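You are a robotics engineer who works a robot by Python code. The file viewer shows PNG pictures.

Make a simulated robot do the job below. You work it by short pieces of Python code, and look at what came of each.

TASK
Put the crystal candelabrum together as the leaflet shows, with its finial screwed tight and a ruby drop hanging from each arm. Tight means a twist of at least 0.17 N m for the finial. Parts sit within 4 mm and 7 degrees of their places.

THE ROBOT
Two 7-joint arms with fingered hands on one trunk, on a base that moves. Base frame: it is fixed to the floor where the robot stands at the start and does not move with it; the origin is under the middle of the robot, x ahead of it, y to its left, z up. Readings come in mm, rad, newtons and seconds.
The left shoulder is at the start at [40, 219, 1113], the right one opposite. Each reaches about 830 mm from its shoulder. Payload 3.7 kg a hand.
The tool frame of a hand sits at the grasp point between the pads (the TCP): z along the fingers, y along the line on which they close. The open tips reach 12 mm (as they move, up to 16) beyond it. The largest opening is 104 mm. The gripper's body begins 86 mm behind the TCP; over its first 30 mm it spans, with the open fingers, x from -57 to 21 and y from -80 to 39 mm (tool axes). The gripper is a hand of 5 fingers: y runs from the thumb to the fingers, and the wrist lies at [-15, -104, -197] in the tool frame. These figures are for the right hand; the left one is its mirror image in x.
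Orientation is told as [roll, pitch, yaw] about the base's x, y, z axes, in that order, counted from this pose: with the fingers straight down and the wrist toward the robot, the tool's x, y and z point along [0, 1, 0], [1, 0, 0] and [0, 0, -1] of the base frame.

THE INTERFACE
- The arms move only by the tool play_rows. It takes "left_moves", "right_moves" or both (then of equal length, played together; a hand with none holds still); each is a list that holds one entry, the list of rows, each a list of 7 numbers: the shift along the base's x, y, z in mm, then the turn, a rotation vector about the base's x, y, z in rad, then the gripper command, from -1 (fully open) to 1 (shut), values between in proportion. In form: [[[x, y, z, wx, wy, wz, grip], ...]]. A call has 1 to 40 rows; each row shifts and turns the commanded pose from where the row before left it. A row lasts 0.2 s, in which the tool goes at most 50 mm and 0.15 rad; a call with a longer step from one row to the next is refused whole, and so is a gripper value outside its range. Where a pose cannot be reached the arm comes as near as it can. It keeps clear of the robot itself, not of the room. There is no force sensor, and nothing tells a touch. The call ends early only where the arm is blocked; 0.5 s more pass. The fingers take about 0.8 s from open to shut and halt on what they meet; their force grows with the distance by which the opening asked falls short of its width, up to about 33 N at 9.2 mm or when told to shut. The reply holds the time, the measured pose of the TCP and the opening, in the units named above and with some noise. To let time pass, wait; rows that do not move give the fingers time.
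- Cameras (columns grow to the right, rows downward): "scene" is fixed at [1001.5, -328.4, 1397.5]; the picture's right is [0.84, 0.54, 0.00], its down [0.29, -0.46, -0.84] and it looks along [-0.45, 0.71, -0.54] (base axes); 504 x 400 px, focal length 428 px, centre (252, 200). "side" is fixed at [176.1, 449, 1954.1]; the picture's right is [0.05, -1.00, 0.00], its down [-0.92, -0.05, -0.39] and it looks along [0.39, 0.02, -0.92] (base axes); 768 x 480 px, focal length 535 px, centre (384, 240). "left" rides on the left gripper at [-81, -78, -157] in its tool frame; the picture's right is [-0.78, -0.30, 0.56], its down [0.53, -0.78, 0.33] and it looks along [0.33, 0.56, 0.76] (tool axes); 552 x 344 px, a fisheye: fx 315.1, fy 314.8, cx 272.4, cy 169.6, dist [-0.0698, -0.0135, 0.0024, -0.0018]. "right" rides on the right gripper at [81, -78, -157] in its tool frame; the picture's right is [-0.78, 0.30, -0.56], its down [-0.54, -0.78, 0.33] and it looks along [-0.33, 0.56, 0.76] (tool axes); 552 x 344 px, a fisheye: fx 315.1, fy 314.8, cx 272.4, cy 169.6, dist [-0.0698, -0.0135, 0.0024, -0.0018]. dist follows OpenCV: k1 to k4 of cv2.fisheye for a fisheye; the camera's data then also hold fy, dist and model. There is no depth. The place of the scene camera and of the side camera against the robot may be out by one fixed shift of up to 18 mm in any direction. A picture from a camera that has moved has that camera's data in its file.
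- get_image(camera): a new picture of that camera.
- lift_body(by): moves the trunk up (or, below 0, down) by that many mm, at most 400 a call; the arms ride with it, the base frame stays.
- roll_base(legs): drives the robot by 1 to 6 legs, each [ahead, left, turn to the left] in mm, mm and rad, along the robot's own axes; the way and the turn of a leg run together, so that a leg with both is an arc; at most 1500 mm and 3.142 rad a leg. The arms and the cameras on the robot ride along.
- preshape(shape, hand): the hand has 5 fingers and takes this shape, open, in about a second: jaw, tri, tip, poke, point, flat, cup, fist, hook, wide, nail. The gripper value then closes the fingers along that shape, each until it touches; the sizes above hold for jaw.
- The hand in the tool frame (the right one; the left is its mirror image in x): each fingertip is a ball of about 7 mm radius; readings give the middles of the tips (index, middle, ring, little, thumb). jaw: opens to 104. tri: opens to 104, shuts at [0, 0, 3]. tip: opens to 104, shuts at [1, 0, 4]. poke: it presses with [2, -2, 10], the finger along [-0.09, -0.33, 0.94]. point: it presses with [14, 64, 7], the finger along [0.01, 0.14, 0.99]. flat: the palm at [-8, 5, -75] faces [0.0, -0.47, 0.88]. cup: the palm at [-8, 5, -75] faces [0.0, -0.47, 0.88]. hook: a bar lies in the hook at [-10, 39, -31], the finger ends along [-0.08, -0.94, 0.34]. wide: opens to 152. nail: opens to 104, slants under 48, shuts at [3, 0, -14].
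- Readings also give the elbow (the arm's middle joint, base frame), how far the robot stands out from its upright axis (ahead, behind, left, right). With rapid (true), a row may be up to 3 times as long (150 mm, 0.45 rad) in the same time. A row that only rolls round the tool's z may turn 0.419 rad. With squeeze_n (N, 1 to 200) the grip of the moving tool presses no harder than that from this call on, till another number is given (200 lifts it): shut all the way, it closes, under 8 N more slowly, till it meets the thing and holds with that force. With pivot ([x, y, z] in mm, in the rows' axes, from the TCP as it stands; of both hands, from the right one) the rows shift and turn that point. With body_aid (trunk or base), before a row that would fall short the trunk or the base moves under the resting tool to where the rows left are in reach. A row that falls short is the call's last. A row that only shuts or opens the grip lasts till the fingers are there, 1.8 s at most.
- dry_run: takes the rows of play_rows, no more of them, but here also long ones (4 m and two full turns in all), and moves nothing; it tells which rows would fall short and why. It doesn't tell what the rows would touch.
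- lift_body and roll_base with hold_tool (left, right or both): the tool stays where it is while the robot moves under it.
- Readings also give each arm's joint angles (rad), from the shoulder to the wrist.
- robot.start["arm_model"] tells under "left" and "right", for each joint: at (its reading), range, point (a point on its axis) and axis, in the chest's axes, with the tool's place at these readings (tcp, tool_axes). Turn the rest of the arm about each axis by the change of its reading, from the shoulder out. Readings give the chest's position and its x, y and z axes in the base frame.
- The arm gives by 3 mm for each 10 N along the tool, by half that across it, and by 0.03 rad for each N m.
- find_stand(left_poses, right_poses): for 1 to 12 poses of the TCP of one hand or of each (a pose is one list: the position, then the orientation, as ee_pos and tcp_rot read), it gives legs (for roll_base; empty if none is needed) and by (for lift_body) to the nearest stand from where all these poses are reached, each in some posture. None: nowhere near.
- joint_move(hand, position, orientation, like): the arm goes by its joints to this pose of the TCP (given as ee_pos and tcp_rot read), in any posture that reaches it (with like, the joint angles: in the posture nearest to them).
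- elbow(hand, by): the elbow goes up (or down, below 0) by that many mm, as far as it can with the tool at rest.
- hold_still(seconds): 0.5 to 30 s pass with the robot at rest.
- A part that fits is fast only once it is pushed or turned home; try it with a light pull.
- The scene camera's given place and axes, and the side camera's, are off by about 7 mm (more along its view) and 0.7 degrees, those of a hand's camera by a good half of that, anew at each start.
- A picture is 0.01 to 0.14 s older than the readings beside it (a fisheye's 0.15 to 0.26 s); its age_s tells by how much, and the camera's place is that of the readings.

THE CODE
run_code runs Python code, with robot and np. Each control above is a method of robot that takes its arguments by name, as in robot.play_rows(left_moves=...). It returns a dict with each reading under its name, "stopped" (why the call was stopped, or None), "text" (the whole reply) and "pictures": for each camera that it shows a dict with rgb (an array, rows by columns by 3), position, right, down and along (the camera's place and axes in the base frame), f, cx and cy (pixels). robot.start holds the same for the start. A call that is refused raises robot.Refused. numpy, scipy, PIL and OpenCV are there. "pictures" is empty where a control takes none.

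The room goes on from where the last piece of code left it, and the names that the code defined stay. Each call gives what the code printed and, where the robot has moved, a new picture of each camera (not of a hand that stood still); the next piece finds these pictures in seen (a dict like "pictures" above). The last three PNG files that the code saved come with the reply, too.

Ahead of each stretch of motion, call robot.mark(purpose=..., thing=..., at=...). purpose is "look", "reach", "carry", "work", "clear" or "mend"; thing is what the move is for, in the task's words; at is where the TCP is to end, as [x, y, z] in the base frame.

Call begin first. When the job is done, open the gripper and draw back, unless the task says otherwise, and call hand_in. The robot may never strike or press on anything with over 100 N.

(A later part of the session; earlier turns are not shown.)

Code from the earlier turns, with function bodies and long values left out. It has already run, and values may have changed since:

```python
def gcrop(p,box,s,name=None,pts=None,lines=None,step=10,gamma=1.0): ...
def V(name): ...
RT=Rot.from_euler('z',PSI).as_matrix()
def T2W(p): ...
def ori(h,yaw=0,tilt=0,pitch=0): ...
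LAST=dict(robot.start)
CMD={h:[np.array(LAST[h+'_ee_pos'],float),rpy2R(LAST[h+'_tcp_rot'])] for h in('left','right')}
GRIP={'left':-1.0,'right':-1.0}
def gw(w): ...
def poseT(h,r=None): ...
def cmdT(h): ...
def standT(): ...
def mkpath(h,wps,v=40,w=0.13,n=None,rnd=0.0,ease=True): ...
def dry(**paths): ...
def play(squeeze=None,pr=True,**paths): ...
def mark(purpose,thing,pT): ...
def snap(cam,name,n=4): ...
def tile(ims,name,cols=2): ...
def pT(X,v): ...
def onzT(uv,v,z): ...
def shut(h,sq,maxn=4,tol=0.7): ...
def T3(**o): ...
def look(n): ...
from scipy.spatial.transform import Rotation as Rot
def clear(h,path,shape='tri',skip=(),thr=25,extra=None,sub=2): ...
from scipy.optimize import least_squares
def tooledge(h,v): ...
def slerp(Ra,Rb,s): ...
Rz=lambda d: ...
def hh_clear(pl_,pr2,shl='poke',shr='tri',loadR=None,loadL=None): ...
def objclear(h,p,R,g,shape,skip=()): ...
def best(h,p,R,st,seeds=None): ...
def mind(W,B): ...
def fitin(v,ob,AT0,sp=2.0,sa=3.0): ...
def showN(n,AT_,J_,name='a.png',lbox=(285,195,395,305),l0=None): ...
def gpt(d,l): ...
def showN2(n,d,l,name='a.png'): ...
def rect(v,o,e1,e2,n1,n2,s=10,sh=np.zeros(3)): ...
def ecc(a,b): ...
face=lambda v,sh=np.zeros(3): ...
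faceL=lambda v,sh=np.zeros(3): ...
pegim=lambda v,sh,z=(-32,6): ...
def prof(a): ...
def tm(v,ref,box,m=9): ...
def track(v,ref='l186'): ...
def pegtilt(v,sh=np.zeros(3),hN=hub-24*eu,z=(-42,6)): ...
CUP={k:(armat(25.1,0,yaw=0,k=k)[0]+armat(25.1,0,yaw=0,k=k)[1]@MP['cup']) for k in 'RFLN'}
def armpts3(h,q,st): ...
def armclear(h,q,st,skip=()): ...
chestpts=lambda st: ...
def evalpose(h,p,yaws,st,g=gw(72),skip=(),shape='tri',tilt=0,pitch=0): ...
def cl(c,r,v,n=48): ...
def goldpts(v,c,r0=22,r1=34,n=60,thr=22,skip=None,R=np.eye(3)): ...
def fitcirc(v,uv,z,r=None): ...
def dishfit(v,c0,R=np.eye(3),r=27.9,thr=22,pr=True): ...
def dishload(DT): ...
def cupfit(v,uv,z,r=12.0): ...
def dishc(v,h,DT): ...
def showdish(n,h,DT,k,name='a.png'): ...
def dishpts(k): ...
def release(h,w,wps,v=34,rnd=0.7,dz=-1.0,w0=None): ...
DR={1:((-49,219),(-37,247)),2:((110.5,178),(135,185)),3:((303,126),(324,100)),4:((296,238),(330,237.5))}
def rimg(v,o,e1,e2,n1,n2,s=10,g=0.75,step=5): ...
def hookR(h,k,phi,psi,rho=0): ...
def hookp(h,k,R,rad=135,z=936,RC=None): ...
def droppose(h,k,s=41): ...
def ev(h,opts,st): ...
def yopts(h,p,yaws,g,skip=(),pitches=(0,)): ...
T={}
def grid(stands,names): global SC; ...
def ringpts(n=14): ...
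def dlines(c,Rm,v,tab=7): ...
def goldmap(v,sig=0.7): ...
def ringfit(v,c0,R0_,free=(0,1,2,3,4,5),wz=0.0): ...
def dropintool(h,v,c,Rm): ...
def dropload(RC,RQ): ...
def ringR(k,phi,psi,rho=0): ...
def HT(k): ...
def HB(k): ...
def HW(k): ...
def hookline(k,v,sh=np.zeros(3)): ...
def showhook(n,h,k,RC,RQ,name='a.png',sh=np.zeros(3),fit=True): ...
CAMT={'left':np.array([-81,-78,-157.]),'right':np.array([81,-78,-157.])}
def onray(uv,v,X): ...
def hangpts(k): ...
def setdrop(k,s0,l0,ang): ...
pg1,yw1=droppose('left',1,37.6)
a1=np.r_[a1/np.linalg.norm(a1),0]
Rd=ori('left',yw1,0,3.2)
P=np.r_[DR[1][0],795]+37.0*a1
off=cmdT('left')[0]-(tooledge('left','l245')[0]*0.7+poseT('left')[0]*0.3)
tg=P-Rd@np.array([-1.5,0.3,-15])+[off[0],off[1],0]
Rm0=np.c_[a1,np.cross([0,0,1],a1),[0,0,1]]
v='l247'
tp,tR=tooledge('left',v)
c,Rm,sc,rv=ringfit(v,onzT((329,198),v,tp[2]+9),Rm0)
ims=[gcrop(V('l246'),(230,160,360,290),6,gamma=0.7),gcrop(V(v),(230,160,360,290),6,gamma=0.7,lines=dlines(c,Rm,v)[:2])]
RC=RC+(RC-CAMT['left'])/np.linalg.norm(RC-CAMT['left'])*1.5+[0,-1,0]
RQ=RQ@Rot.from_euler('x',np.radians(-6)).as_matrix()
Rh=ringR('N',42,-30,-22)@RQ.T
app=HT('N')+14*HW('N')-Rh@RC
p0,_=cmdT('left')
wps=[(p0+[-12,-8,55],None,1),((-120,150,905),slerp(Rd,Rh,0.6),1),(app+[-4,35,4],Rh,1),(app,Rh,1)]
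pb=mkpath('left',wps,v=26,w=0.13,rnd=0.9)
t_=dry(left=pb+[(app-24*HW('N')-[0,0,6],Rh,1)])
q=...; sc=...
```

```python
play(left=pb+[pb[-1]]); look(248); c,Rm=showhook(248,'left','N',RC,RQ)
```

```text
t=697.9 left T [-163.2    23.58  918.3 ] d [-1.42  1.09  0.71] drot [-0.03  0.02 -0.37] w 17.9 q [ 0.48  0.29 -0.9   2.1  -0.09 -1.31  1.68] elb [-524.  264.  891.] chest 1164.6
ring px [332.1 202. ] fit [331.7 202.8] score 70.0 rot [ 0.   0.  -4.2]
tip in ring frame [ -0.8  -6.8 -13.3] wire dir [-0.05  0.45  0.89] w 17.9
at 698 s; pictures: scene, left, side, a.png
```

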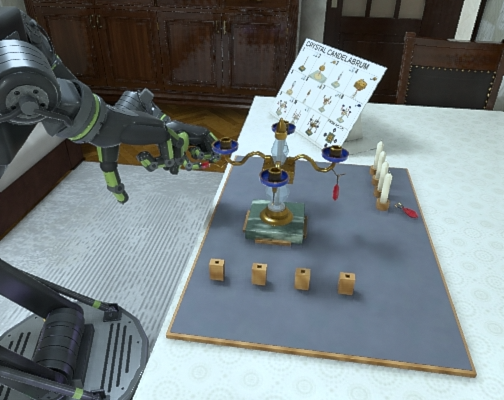

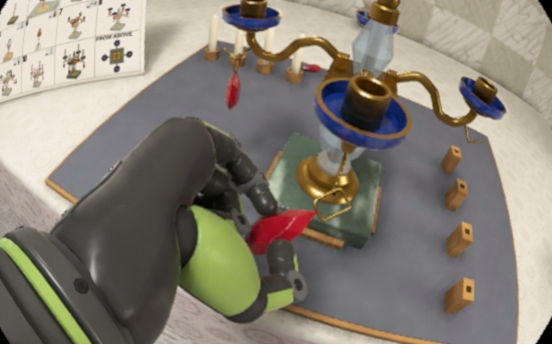

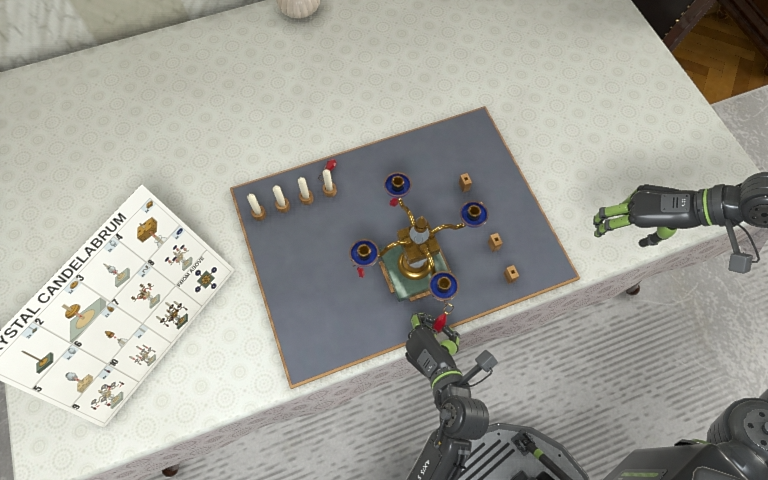

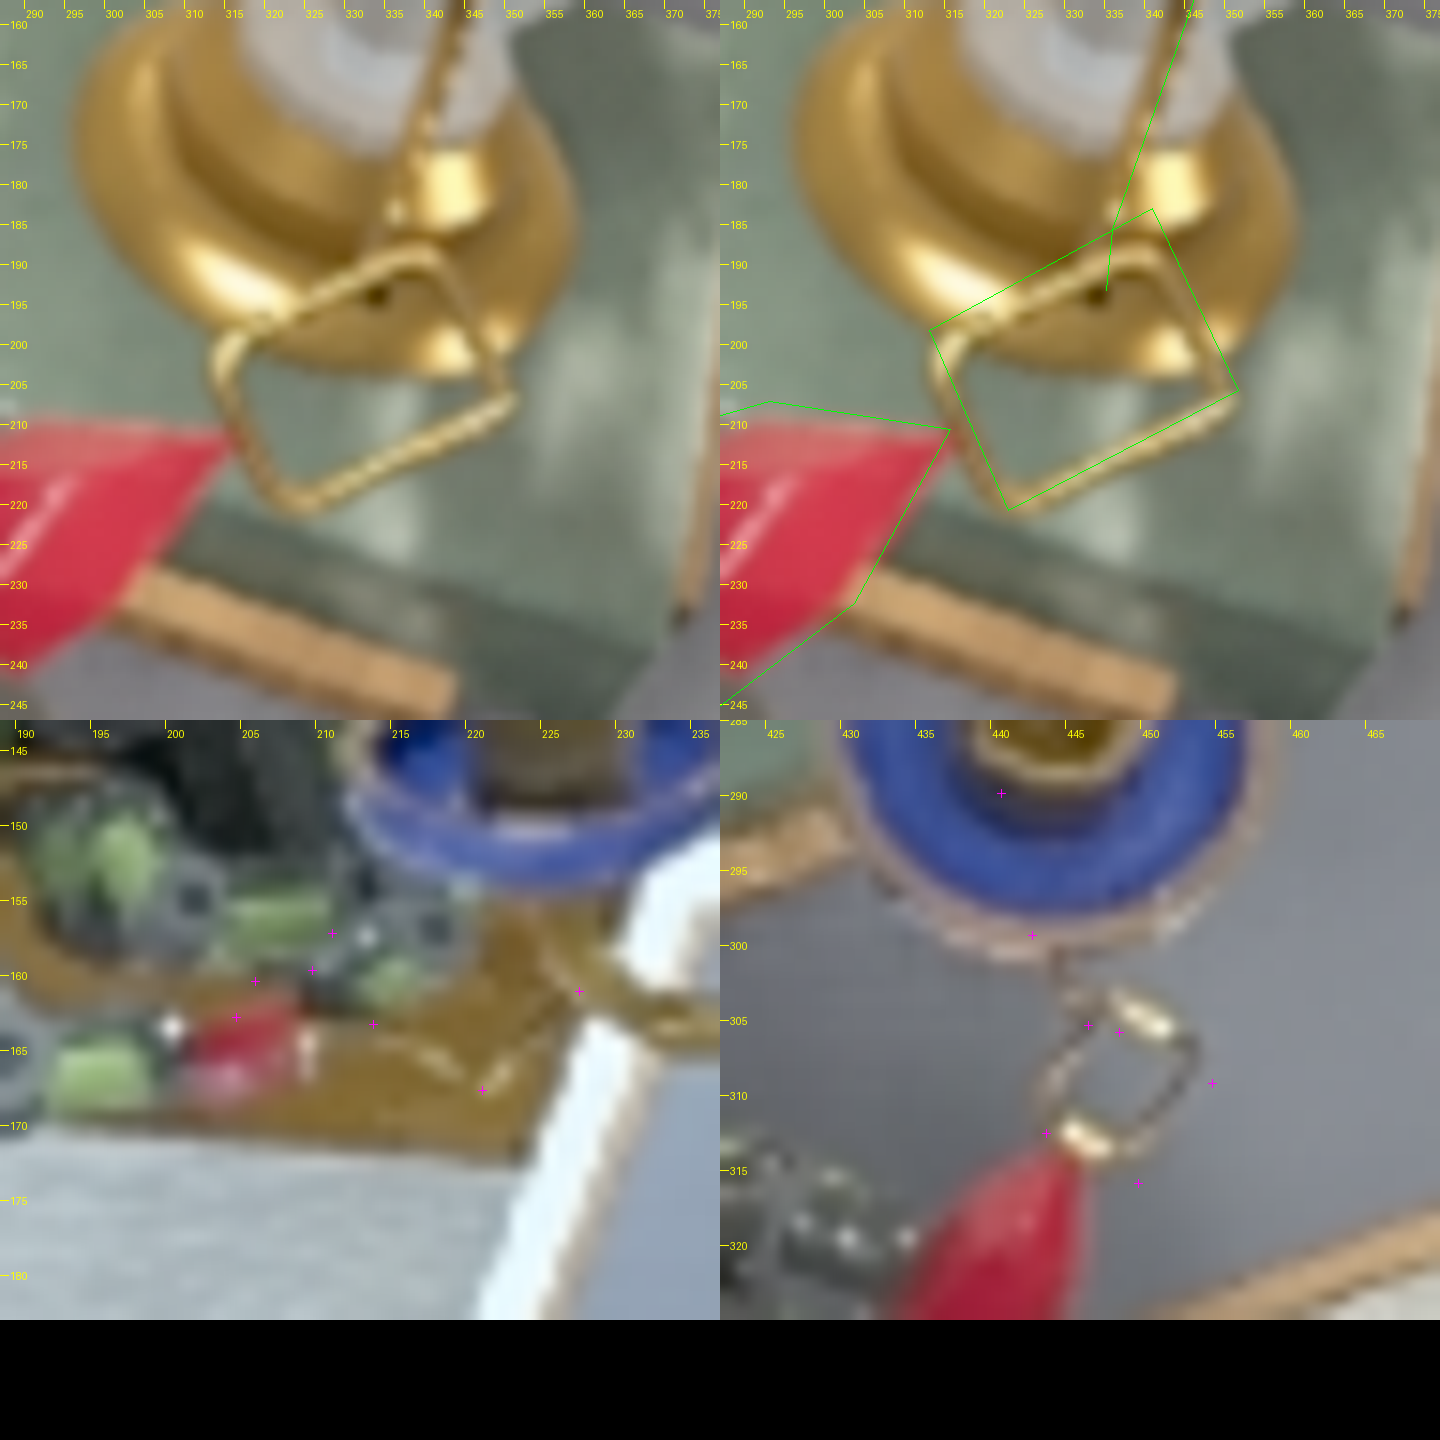

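```python
rg=T3(l248=(331.5,204.4),d248=(448.7,308.6)); tip=T3(l248=(333.9,193.6),d248=(446.4,304.6),s248=(214,163.4)); print(rg,tip,c,HT('N'))
c=onray((331.5,204.4),'l248',rg[0]); tp_=onray((333.9,193.6),'l248',tip[0]); RC,_=dropintool('left','l248',c,Rm); SH=tp_-HT('N'); print(RC,SH)
d=c-tp_; print('along',d@HW('N'),'perp',d-(d@HW('N'))*HW('N'))
mv=tp_+6.5*HW('N')-c; print(mv)
```

```text
(array([-150.3,    0.1,  941.5]), [[1.6, 0.1], [-0.4, 0.3]]) (array([-142.3,    1. ,  942.9]), [[1.2, -0.7], [-0.1, 0.5], [0.2, 0.1]]) [-156.48    1.79  949.88] [-143.     0.8  943.4]
[-35.48  -1.48   1.45] [ 0.29  0.7  -0.95]
along 6.057448484261741 perp [-2.52 -0.55 -4.25]
[2.14 0.55 4.47]
at 698 s; pictures: none, as the robot has not moved
```

```python
def ringfit2(obs,c0,R0_):
    "obs: {view:[(corner index,(x,y)),...]}"
    def res(x):
        Rm_=R0_@Rot.from_rotvec(x[3:]).as_matrix(); o=[]
        for v,L in obs.items():
            for P_,uv in L: o+=list((np.array(pT(c0+x[:3]+Rm_@np.array([*P_,0.]),v))-uv)*(1 if v[0] in 'lr' else 1.5))
        return o
    s=least_squares(res,np.zeros(6),x_scale=[1,1,1,.05,.05,.05]); print('res',np.round(s.fun,1),'rot',np.round(np.degrees(s.x[3:]),1)); return c0+s.x[:3],R0_@Rot.from_rotvec(s.x[3:]).as_matrix()
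print(np.round(dlines(c,Rm,'l248')[0],1),np.round(dlines(c,Rm,'d248')[0],1))
gcrop(V('d248'),(425,295,465,340),18,'a.png',gamma=0.7,step=5)
```

```text
[[339.9 186.5]
 [350.  208. ]
 [323.  222.1]
 [313.6 200.9]
 [339.9 186.5]] [[447.3 304.1]
 [453.4 307.5]
 [448.6 314.1]
 [442.5 310.8]
 [447.3 304.1]]
at 698 s; pictures: a.png
```

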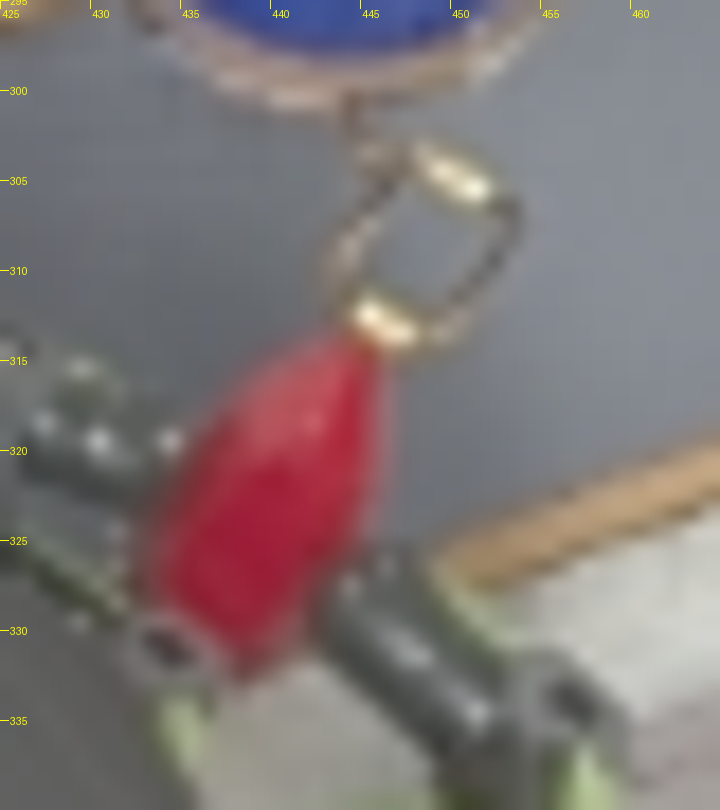

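```python
obs={'l248':[((-9,-7),(340.8,187.6)),((-9,7),(351,206.7)),((9,7),(323,221)),((9,-7),(313.3,200.2)),((10.5,0),(316,211.8))],
     'd248':[((-9,-7),(448,302.8)),((-9,7),(454,306.8)),((9,7),(449,314.8)),((9,-7),(443,311)),((58.5,0),(436,333))]}
c2,Rm2=ringfit2(obs,c,Rm); print(np.round(c2,1),'tip in ring frame',np.round(Rm2.T@(tp_-c2),1),'wire',np.round(Rm2.T@HW('N'),2))
RC2,RQ2=dropintool('left','l248',c2,Rm2); print(np.round(RC2,1),'pinch pt',np.round(RC2+37*RQ2[:,0],1))
```

```text
res [ 0.1 -1.   0.5 -0.7  0.6  0.2  0.6  1.2  0.4  0.6 -1.2  1.  -0.7  0.3  0.3 -0.2 -0.2  0.2 -2.5  1.1] rot [ 11.4 -11.2   4.1]
[-150.8    0.7  942.6] tip in ring frame [-3.5 -6.7 -3.1] wire [0.15 0.61 0.78]
[-36.4  -1.8   0.5] pinch pt [-0.4 -3.4 -7.6]
at 698 s; pictures: none, as the robot has not moved
```

```python
RC,RQ=RC2,RQ2; d=c2-tp_; mv=-(d-(d@HW('N'))*HW('N')); print(mv)
p0,_=cmdT('left'); pb=mkpath('left',[(p0+mv*0.9,Rh,1)],n=2); play(left=pb+[pb[-1]]); look(249); c,Rm=showhook(249,'left','N',RC,RQ,sh=SH)
```

```text
[2.07 0.84 3.49]
t=698.6 left T [-160.07   22.48  920.7 ] d [-0.15 -0.77 -0.03] drot [-0.01  0.19 -0.47] w 17.9 q [ 0.48  0.28 -0.89  2.1  -0.08 -1.31  1.68] elb [-524.  262.  889.] chest 1164.5
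ring px [332.4 203.7] fit [332.  204.3] score 72.4 rot [ 0.   0.  -3.9]
tip in ring frame [-1.4 -5.3 -3.8] wire dir [0.15 0.61 0.78] w 17.9
at 699 s; pictures: scene, side, a.png
```

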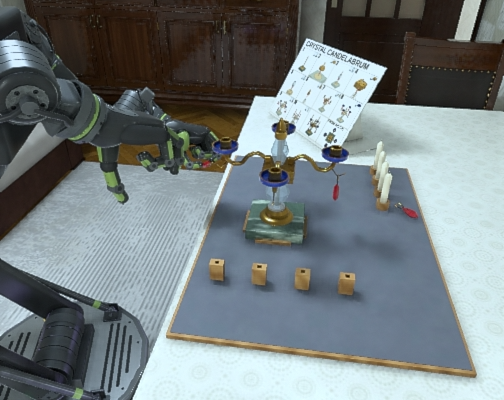

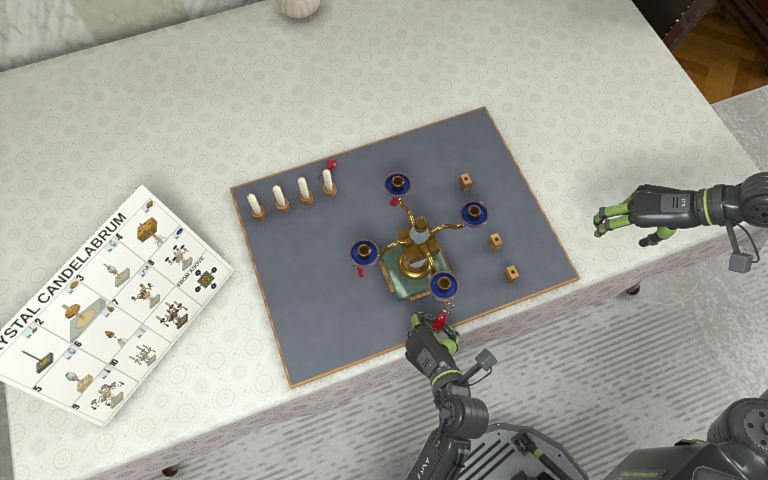

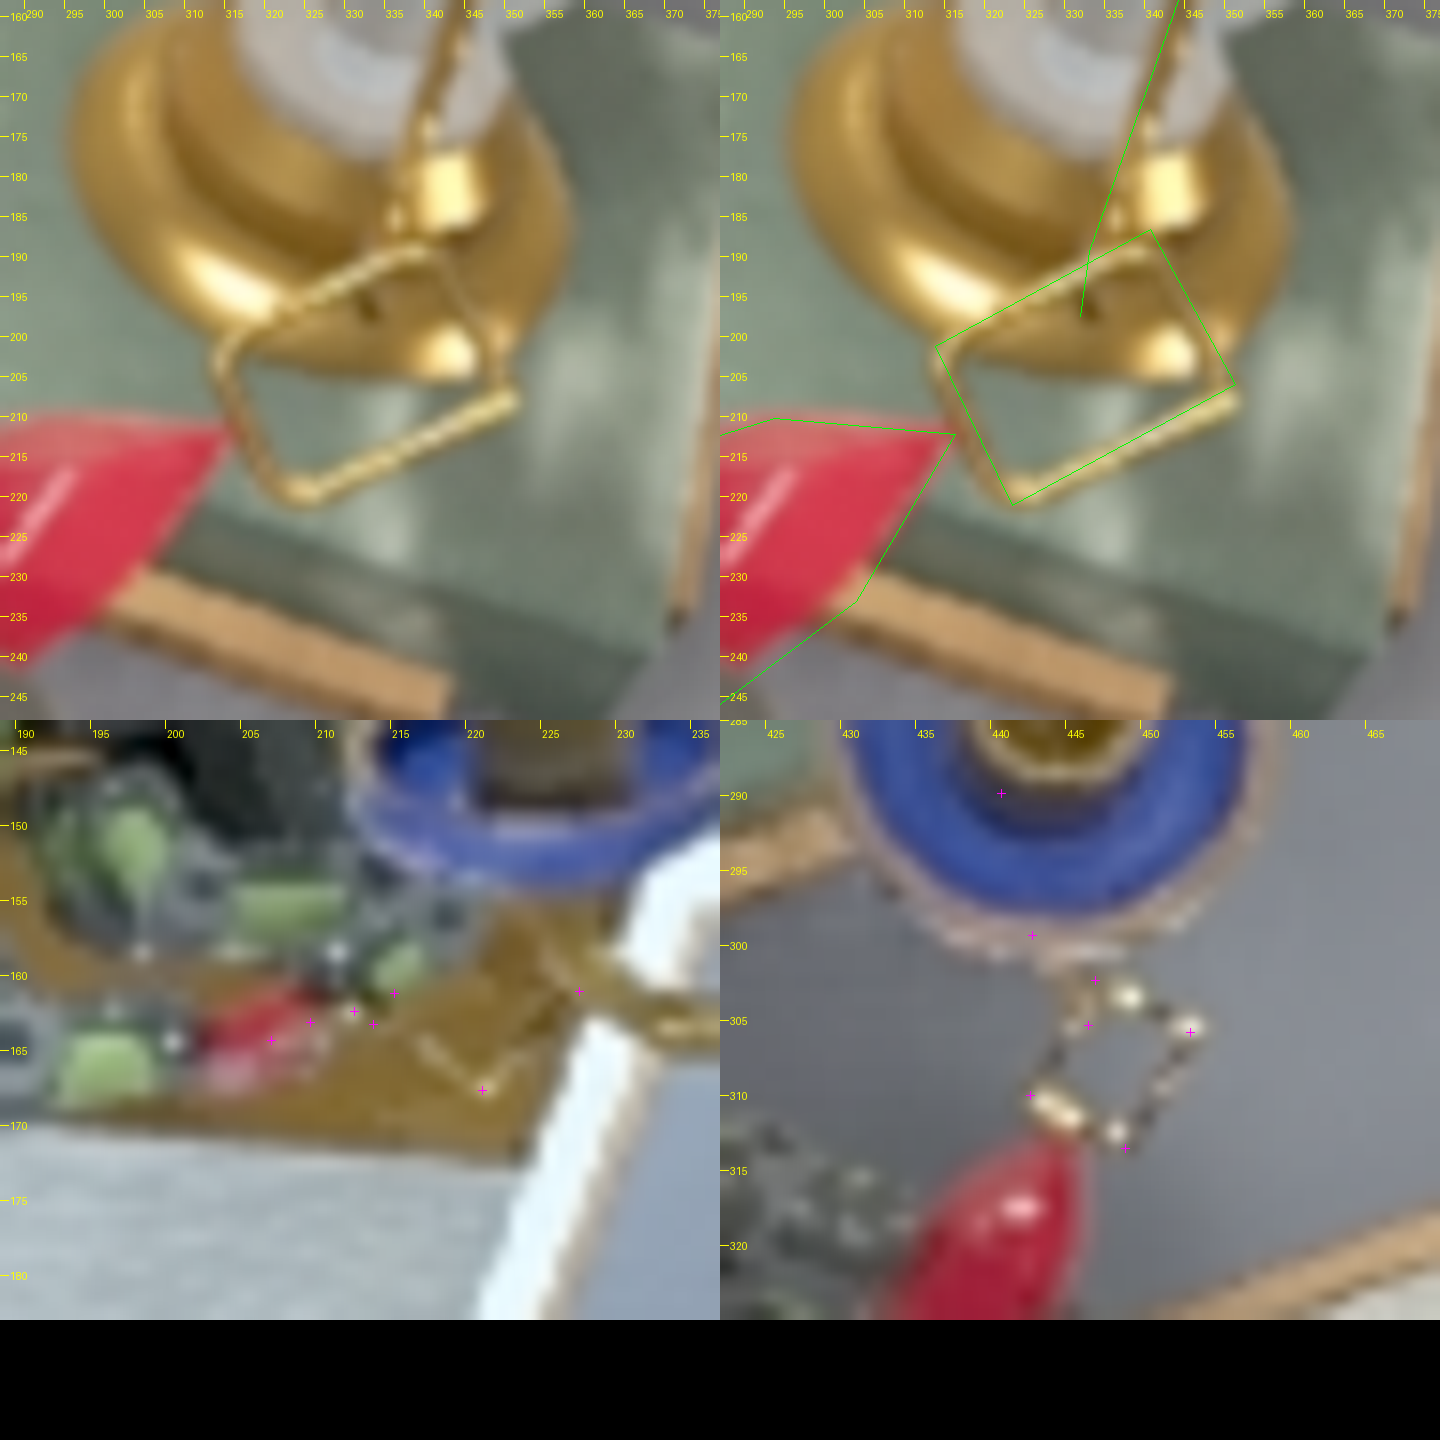

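```python
tp_=onray((332.7,196.5),'l249',HT('N')+SH); c_=onray((332,204.3),'l249',c); d=c_-tp_; al=d@HW('N'); mv=-(d-al*HW('N')); print(al,mv)
mark('work','third ruby drop',cmdT('left')[0]-18*HW('N'))
p0,_=cmdT('left'); pb=[(p0+mv,Rh,1)]+[(p0+mv-s_*HW('N'),Rh,1) for s_ in (2,5,8,10)]; play(left=pb+[pb[-1]]); look(250); c,Rm=showhook(250,'left','N',RC,RQ,sh=tp_-HT('N'))
```

```text
6.682640118638042 [1.35 0.8  2.27]
t=699.9 left T [-150.06   24.16  918.1 ] d [-0.09  0.12  0.2 ] drot [-0.01  0.19  0.1 ] w 17.9 q [ 0.49  0.27 -0.89  2.06 -0.08 -1.29  1.67] elb [-520.  261.  892.] chest 1164.5
ring px [332.4 203.7] fit [332.1 203.9] score 74.4 rot [ 0.   0.  -3.4]
tip in ring frame [-0.1  2.6  2.1] wire dir [0.16 0.61 0.78] w 17.9
at 700 s; pictures: scene, left, side, a.png
```

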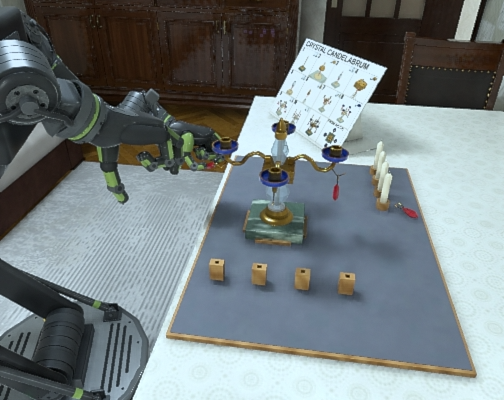

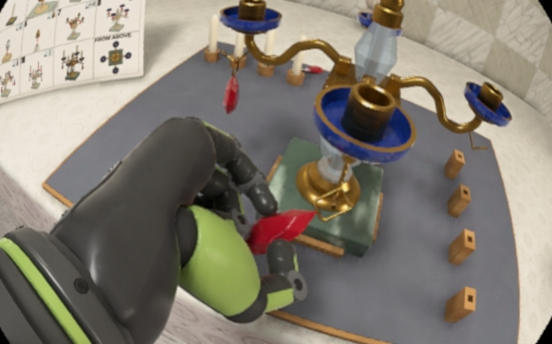

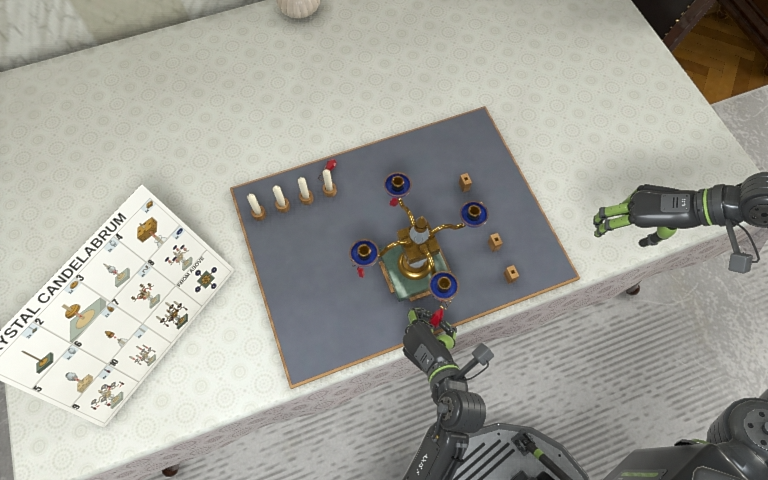

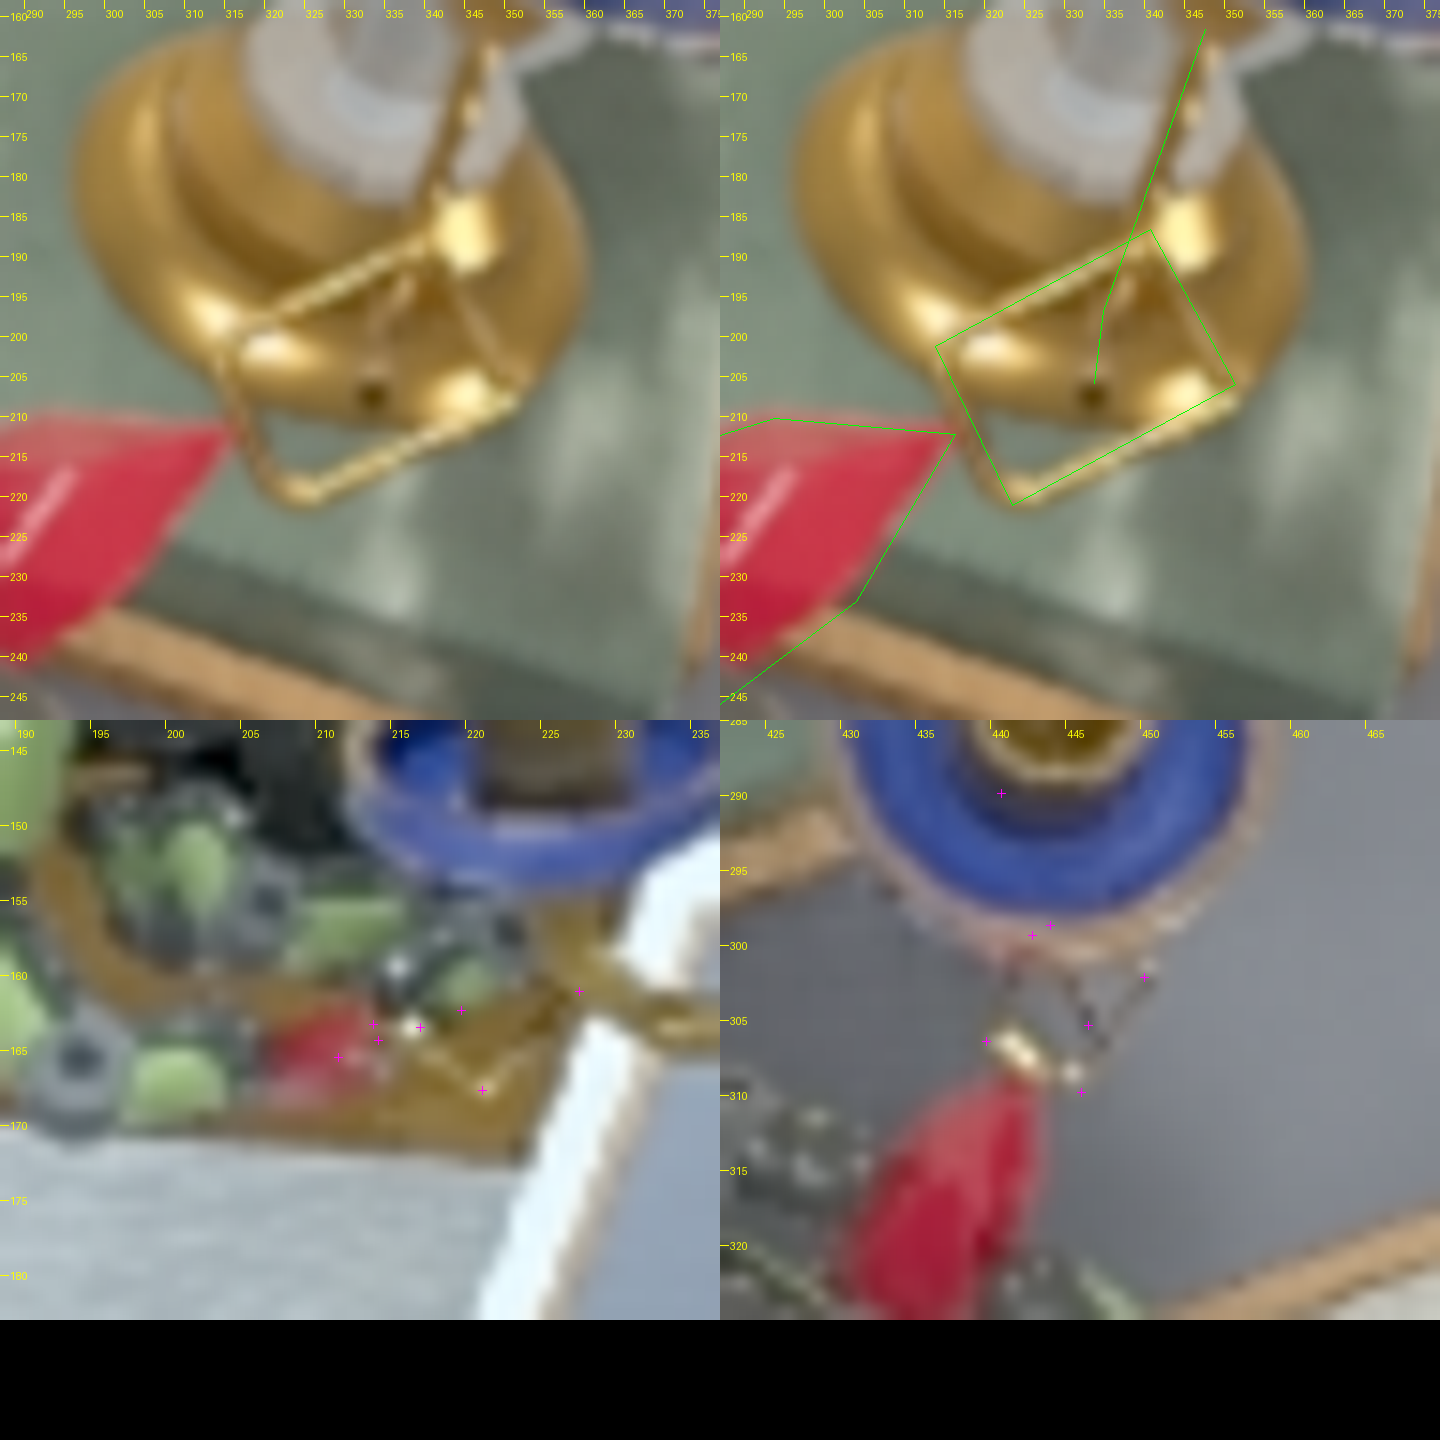

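```python
p0,_=cmdT('left'); mv=-9*HW('N')+2.0*Rm[:,0]+np.array([-0.5,0,-0.9]); print(mv)
pb=mkpath('left',[(p0+mv,Rh,1)],n=3); play(left=pb+[pb[-1]]); look(251); c,Rm=showhook(251,'left','N',RC,RQ,sh=tp_-HT('N')+[-0.3,0,-0.7])
```

```text
[ 6.22  1.32 -6.59]
t=700.8 left T [-145.14   25.54  910.7 ] d [-1.39  0.17 -0.62] drot [0.15 0.25 0.12] w 17.9 q [ 0.5   0.28 -0.9   2.04 -0.08 -1.26  1.69] elb [-515.  264.  894.] chest 1164.3
ring px [332.4 203.7] fit [332.  203.9] score 75.8 rot [ 0.   0.  -3.3]
tip in ring frame [-0.   8.1  8.7] wire dir [0.16 0.61 0.78] w 17.9
at 701 s; pictures: scene, left, side, a.png
```

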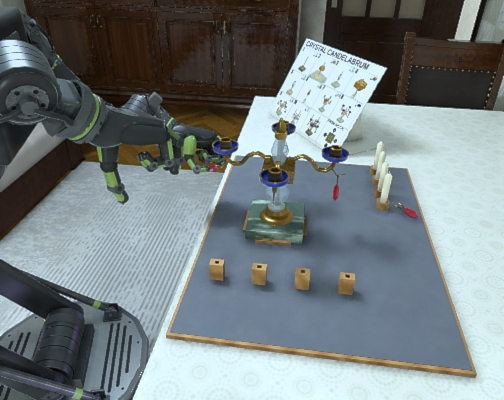

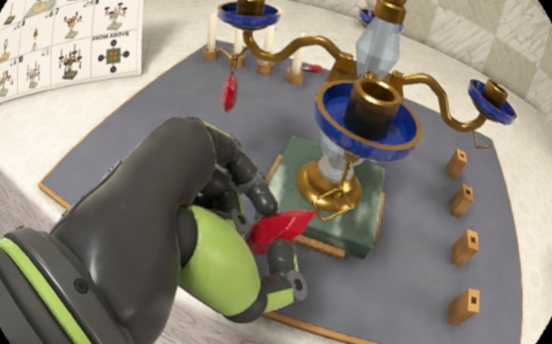

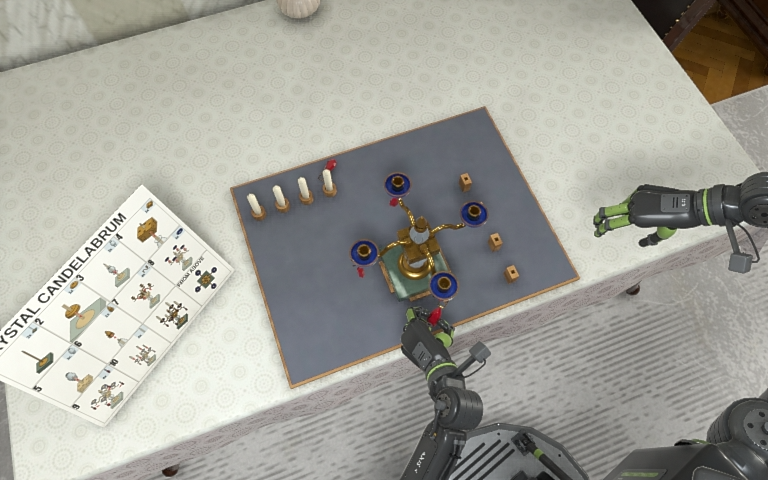

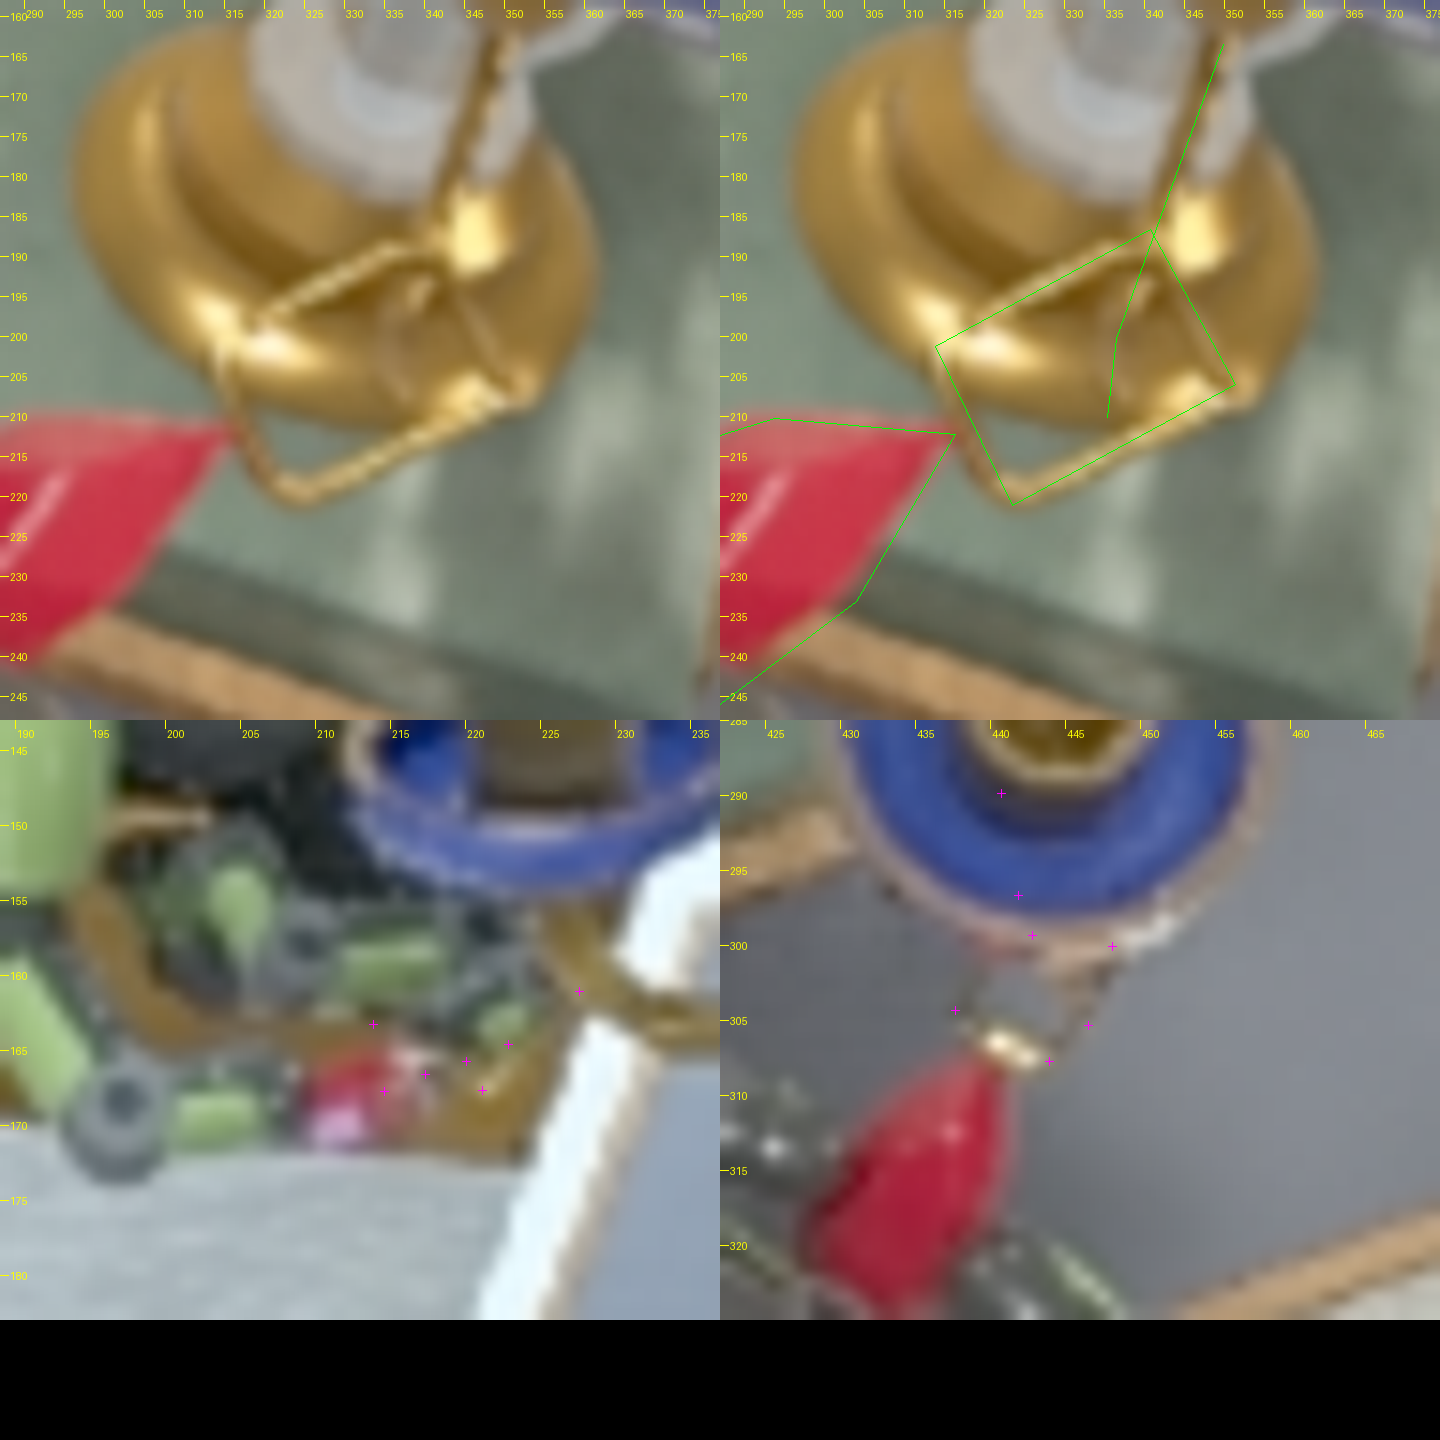

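```python
print('axis',np.round(Rm[:,0],2),'from vertical',np.degrees(np.arccos(-Rm[2,0])))
ax=np.cross(Rm[:,0],[0,0,-1]); ax/=np.linalg.norm(ax); print(ax)
p0,_=cmdT('left'); piv=p0+Rh@RC
for ang in (15,25):
    for nm,a_ in (('direct',ax),('tang',np.array([0,-1.,0]))):
        D=Rot.from_rotvec(np.radians(ang)*a_).as_matrix(); p1=piv+D@(p0-piv); R1=D@Rh
        print(ang,nm,np.round(p1,1),'vert',round(np.degrees(np.arccos(-(D@Rm)[2,0]))),'wire',np.round((D@Rm).T@HW('N'),2),best('left',p1,R1,standT(),seeds=[LAST['left_joint angles']]),objclear('left',p1,R1,gw(40),'tri'))
```

```text
axis [-0.51  0.66 -0.55] from vertical 56.53971477495721
[-0.79 -0.61 -0.  ]
15 direct [-139.2   19.4  905.6] vert 42 wire [-0.03  0.6   0.8 ] [(0.47, array([ 0.26,  0.21, -0.72,  2.  , -0.16, -0.9 ,  1.67]))] (28.6, 'index', 'armN')
15 tang [-136.7   25.4  909. ] vert 48 wire [-0.04  0.47  0.88] [(0.45, array([ 0.27,  0.21, -0.78,  2.  , -0.37, -0.89,  1.64]))] (29.2, 'index', 'armN')
25 direct [-135.7   14.9  902.9] vert 32 wire [-0.16  0.61  0.78] [(0.45, array([ 0.16,  0.17, -0.65,  1.94, -0.22, -0.65,  1.74]))] (28.1, 'index', 'armN')
25 tang [-131.8   25.4  908.5] vert 44 wire [-0.17  0.36  0.92] [(0.43, array([ 0.17,  0.17, -0.72,  1.92, -0.63, -0.62,  1.76]))] (29.1, 'index', 'armN')
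at 701 s; pictures: none, as the robot has not moved
```

```python
CV=[300,240,181,121]
for i in (0,3): T['c%d'%i]=('left',[(y,np.array([261,CV[i],875.]),ori('left',y)) for y in (-50,-25,0)],2)
for k in 'RFNL': T['u'+k]=('left',[(y,np.r_[CUP[k][:2],1075],ori('left',y)) for y in (-100,-70,-40,-10)],2)
pg3,yw3=droppose('right',3,37); T['p3n']=('right',[(0,pg3-[0,0,19],ori('right',yw3,0,3))],2)
L=[]
for phi in (35,):
    for psi in (0,30):
        for rho in (0,22):
            R=ringR('R',phi,psi,rho)@np.diag([-1,1,-1.]); L.append(((phi,psi,rho),HB('R')+[0,-7,1]-R@np.array([38,-3,-6.]),R))
T['hR2']=('right',L,2)
grid([(u,v,z,hd) for u in (-310,-360) for v in (-40,60) for hd in (10,25) for z in (1164,)],['p3n','hR2','c0','c3','uR','uF','uN','uL'])
print()
grid([(u,v,z,hd) for u in (-400,-470) for v in (-40,80) for hd in (-15,5) for z in (1164,)],['hR2','c0','c3','uR','uF','uN','uL'])
```

```text
(-310, -40, 1164, 10) p3n  0.08 hR2  0.43 c0  1.00 c3  0.88 uR  0.53 uF  0.72 uN  0.13 uL  0.51
(-310, -40, 1164, 25) p3n  0.28 hR2  0.31 c0  0.71 c3  0.48 uR  0.34 uF  0.53 uN  0.15 uL  0.53
(-310, 60, 1164, 10) p3n  0.07 hR2  0.60 c0  0.89 c3  0.66 uR  0.27 uF  0.55 uN  0.07 uL  0.53
(-310, 60, 1164, 25) p3n  0.25 hR2  0.46 c0  0.59 c3  0.27 uR  0.04 uF  0.26 uN -0.12 uL  0.60
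(-360, -40, 1164, 10) p3n -0.32 hR2  0.60 c0  0.99 c3  0.74 uR  0.56 uF  0.71 uN  0.30 uL  0.50
(-360, -40, 1164, 25) p3n  0.10 hR2  0.46 c0  0.47 c3  0.27 uR  0.29 uF  0.44 uN  0.46 uL  0.66
(-360, 60, 1164, 10) p3n -0.24 hR2  0.64 c0  0.86 c3  0.53 uR  0.26 uF  0.50 uN  0.40 uL  0.59
(-360, 60, 1164, 25) p3n  0.08 hR2  0.50 c0  0.40 c3  0.03 uR  0.02 uF  0.18 uN  0.20 uL  0.65

(-400, -40, 1164, -15) hR2  0.95 c0  1.02 c3  0.96 uR  0.66 uF  0.69 uN  0.10 uL  0.51
(-400, -40, 1164, 5) hR2  0.79 c0  0.93 c3  0.75 uR  0.64 uF  0.71 uN  0.37 uL  0.58
(-400, 80, 1164, -15) hR2  0.84 c0  0.95 c3  0.94 uR  0.68 uF  0.71 uN  0.29 uL  0.51
(-400, 80, 1164, 5) hR2  0.71 c0  0.84 c3  0.50 uR  0.27 uF  0.50 uN  0.56 uL  0.60
(-470, -40, 1164, -15) hR2  0.95 c0  0.92 c3  0.80 uR  0.71 uF  0.68 uN  0.34 uL  0.57
(-470, -40, 1164, 5) hR2  0.84 c0 -0.25 c3  0.10 uR  0.56 uF  0.68 uN  0.63 uL  0.66
(-470, 80, 1164, -15) hR2  0.92 c0  1.01 c3  0.90 uR  0.67 uF  0.69 uN  0.50 uL  0.57
(-470, 80, 1164, 5) hR2  0.82 c0  0.14 c3 -0.24 uR  0.19 uF  0.36 uN  0.60 uL  0.70
at 701 s; pictures: none, as the robot has not moved
```

```python
for S in [(u,v,1164,hd) for u in (-320,-370) for v in (-160,-60,30) for hd in (30,42)]:
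    print(S,ev('right',T['p3n'][1],S),ev('right',T['hR2'][1],S))
print(objclear('right',pg3-[0,0,19],ori('right',yw3,0,3),gw(35),'tri'))
```

```text
(-320, -160, 1164, 30) (0.28, 0, 0.63, (28, 'dishF')) (0.2, (35, 30, 22), 0.2, (113, 'stand3'))
(-320, -160, 1164, 42) (0.36, 0, 0.99, (36, 'dishF')) (0.13, (35, 30, 22), 0.13, (113, 'stand3'))
(-320, -60, 1164, 30) (0.32, 0, 0.97, (32, 'dishF')) (0.29, (35, 30, 22), 0.29, (113, 'dishR'))
(-320, -60, 1164, 42) (0.38, 0, 1.03, (38, 'dishF')) (0.27, (35, 30, 22), 0.27, (113, 'stand3'))
(-320, 30, 1164, 30) (0.28, 0, 1.07, (28, 'dishF')) (0.46, (35, 30, 22), 0.46, (113, 'stand3'))
(-320, 30, 1164, 42) (0.06, 0, 0.87, (6, 'dishR')) (0.48, (35, 30, 22), 0.48, (112, 'stand3'))
(-370, -160, 1164, 30) (-0.06, 0, 0.11, (-6, 'dishF')) (0.35, (35, 30, 22), 0.35, (114, 'stand3'))
(-370, -160, 1164, 42) (0.22, 0, 0.86, (22, 'dishF')) (0.27, (35, 30, 22), 0.27, (113, 'dishR'))
(-370, -60, 1164, 30) (0.12, 0, 0.87, (12, 'dishF')) (0.43, (35, 30, 22), 0.43, (112, 'stand3'))
(-370, -60, 1164, 42) (0.29, 0, 1.21, (29, 'dishF')) (0.39, (35, 30, 22), 0.39, (113, 'stand3'))
(-370, 30, 1164, 30) (0.13, 0, 1.14, (13, 'dishF')) (0.52, (35, 30, 22), 0.52, (113, 'stand3'))
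(-370, 30, 1164, 42) (0.24, 0, 1.1, (24, 'dishF')) (0.58, (35, 30, 22), 0.58, (115, 'dishR'))
(27.6, 'palm', 'candle3')
at 701 s; pictures: none, as the robot has not moved
```

```python
D=Rot.from_rotvec(np.radians(22)*ax).as_matrix(); p0,_=cmdT('left')
pa=[]
for f in (0.15,0.4,0.68,0.9,1.0):
    Df=Rot.from_rotvec(np.radians(22*f)*ax).as_matrix(); pa.append((piv+Df@(p0-piv)+f*1.5*(D@Rm)[:,0],Df@Rh,1))
p1,R1,_=pa[-1]; g=gw(42); S0=standT()
pk=np.r_[np.array(S0[:2])+(Rz(S0[3])@[380,330,0])[:2],1075]; Rk=ori('left',S0[3]-38,0,10); back=p1-55*R1[:,2]; print(np.round(pk))
sv=(CMD['left'][0].copy(),CMD['left'][1].copy()); CMD['left']=[T2W(p1),RT@R1]; GRIP['left']=g
pb=mkpath('left',[(back,None,None),((-260,170,990),slerp(R1,Rk,0.55),None),(pk,Rk,None)],v=38,rnd=0.8); clear('left',pb,thr=45)
CMD['left']=list(sv); GRIP['left']=1
t_=dry(left=pa+pb); print(t_[:200])
if 'every row' in t_:
    play(left=pa+[pa[-1]]); look(252); c,Rm=showhook(252,'left','N',RC,RQ,sh=tp_-HT('N')+[-0.3,0,-0.7])
```

```text
[-357.  350. 1075.]
left 16 rows; close: {'armN': (30.4, 'index', 1)}
every row is in reach
left fingertips at the last pose, as now bent (base frame): [[160.0, 575.0, 1091.0], [136.0, 586.0, 1128.0], [132.0, 601.0, 1135.0], [129.0, 613.0, 1140.0], [128.0, 574.0, 1087.0
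t=702.3 left T [-136.52   16.75  904.3 ] d [ 0.76 -0.2   1.95] drot [-0.05 -0.25 -0.23] w 17.7 q [ 0.27  0.28 -0.79  1.94 -0.29 -0.73  1.94] elb [-583.  248.  864.] chest 1164.3
ring px [332.4 203.7] fit [331.5 204.8] score 54.4 rot [ 0.   0.  -4.2]
tip in ring frame [-3.   6.6  7.6] wire dir [-0.13  0.61  0.78] w 17.7
at 702 s; pictures: scene, left, side, a.png
```

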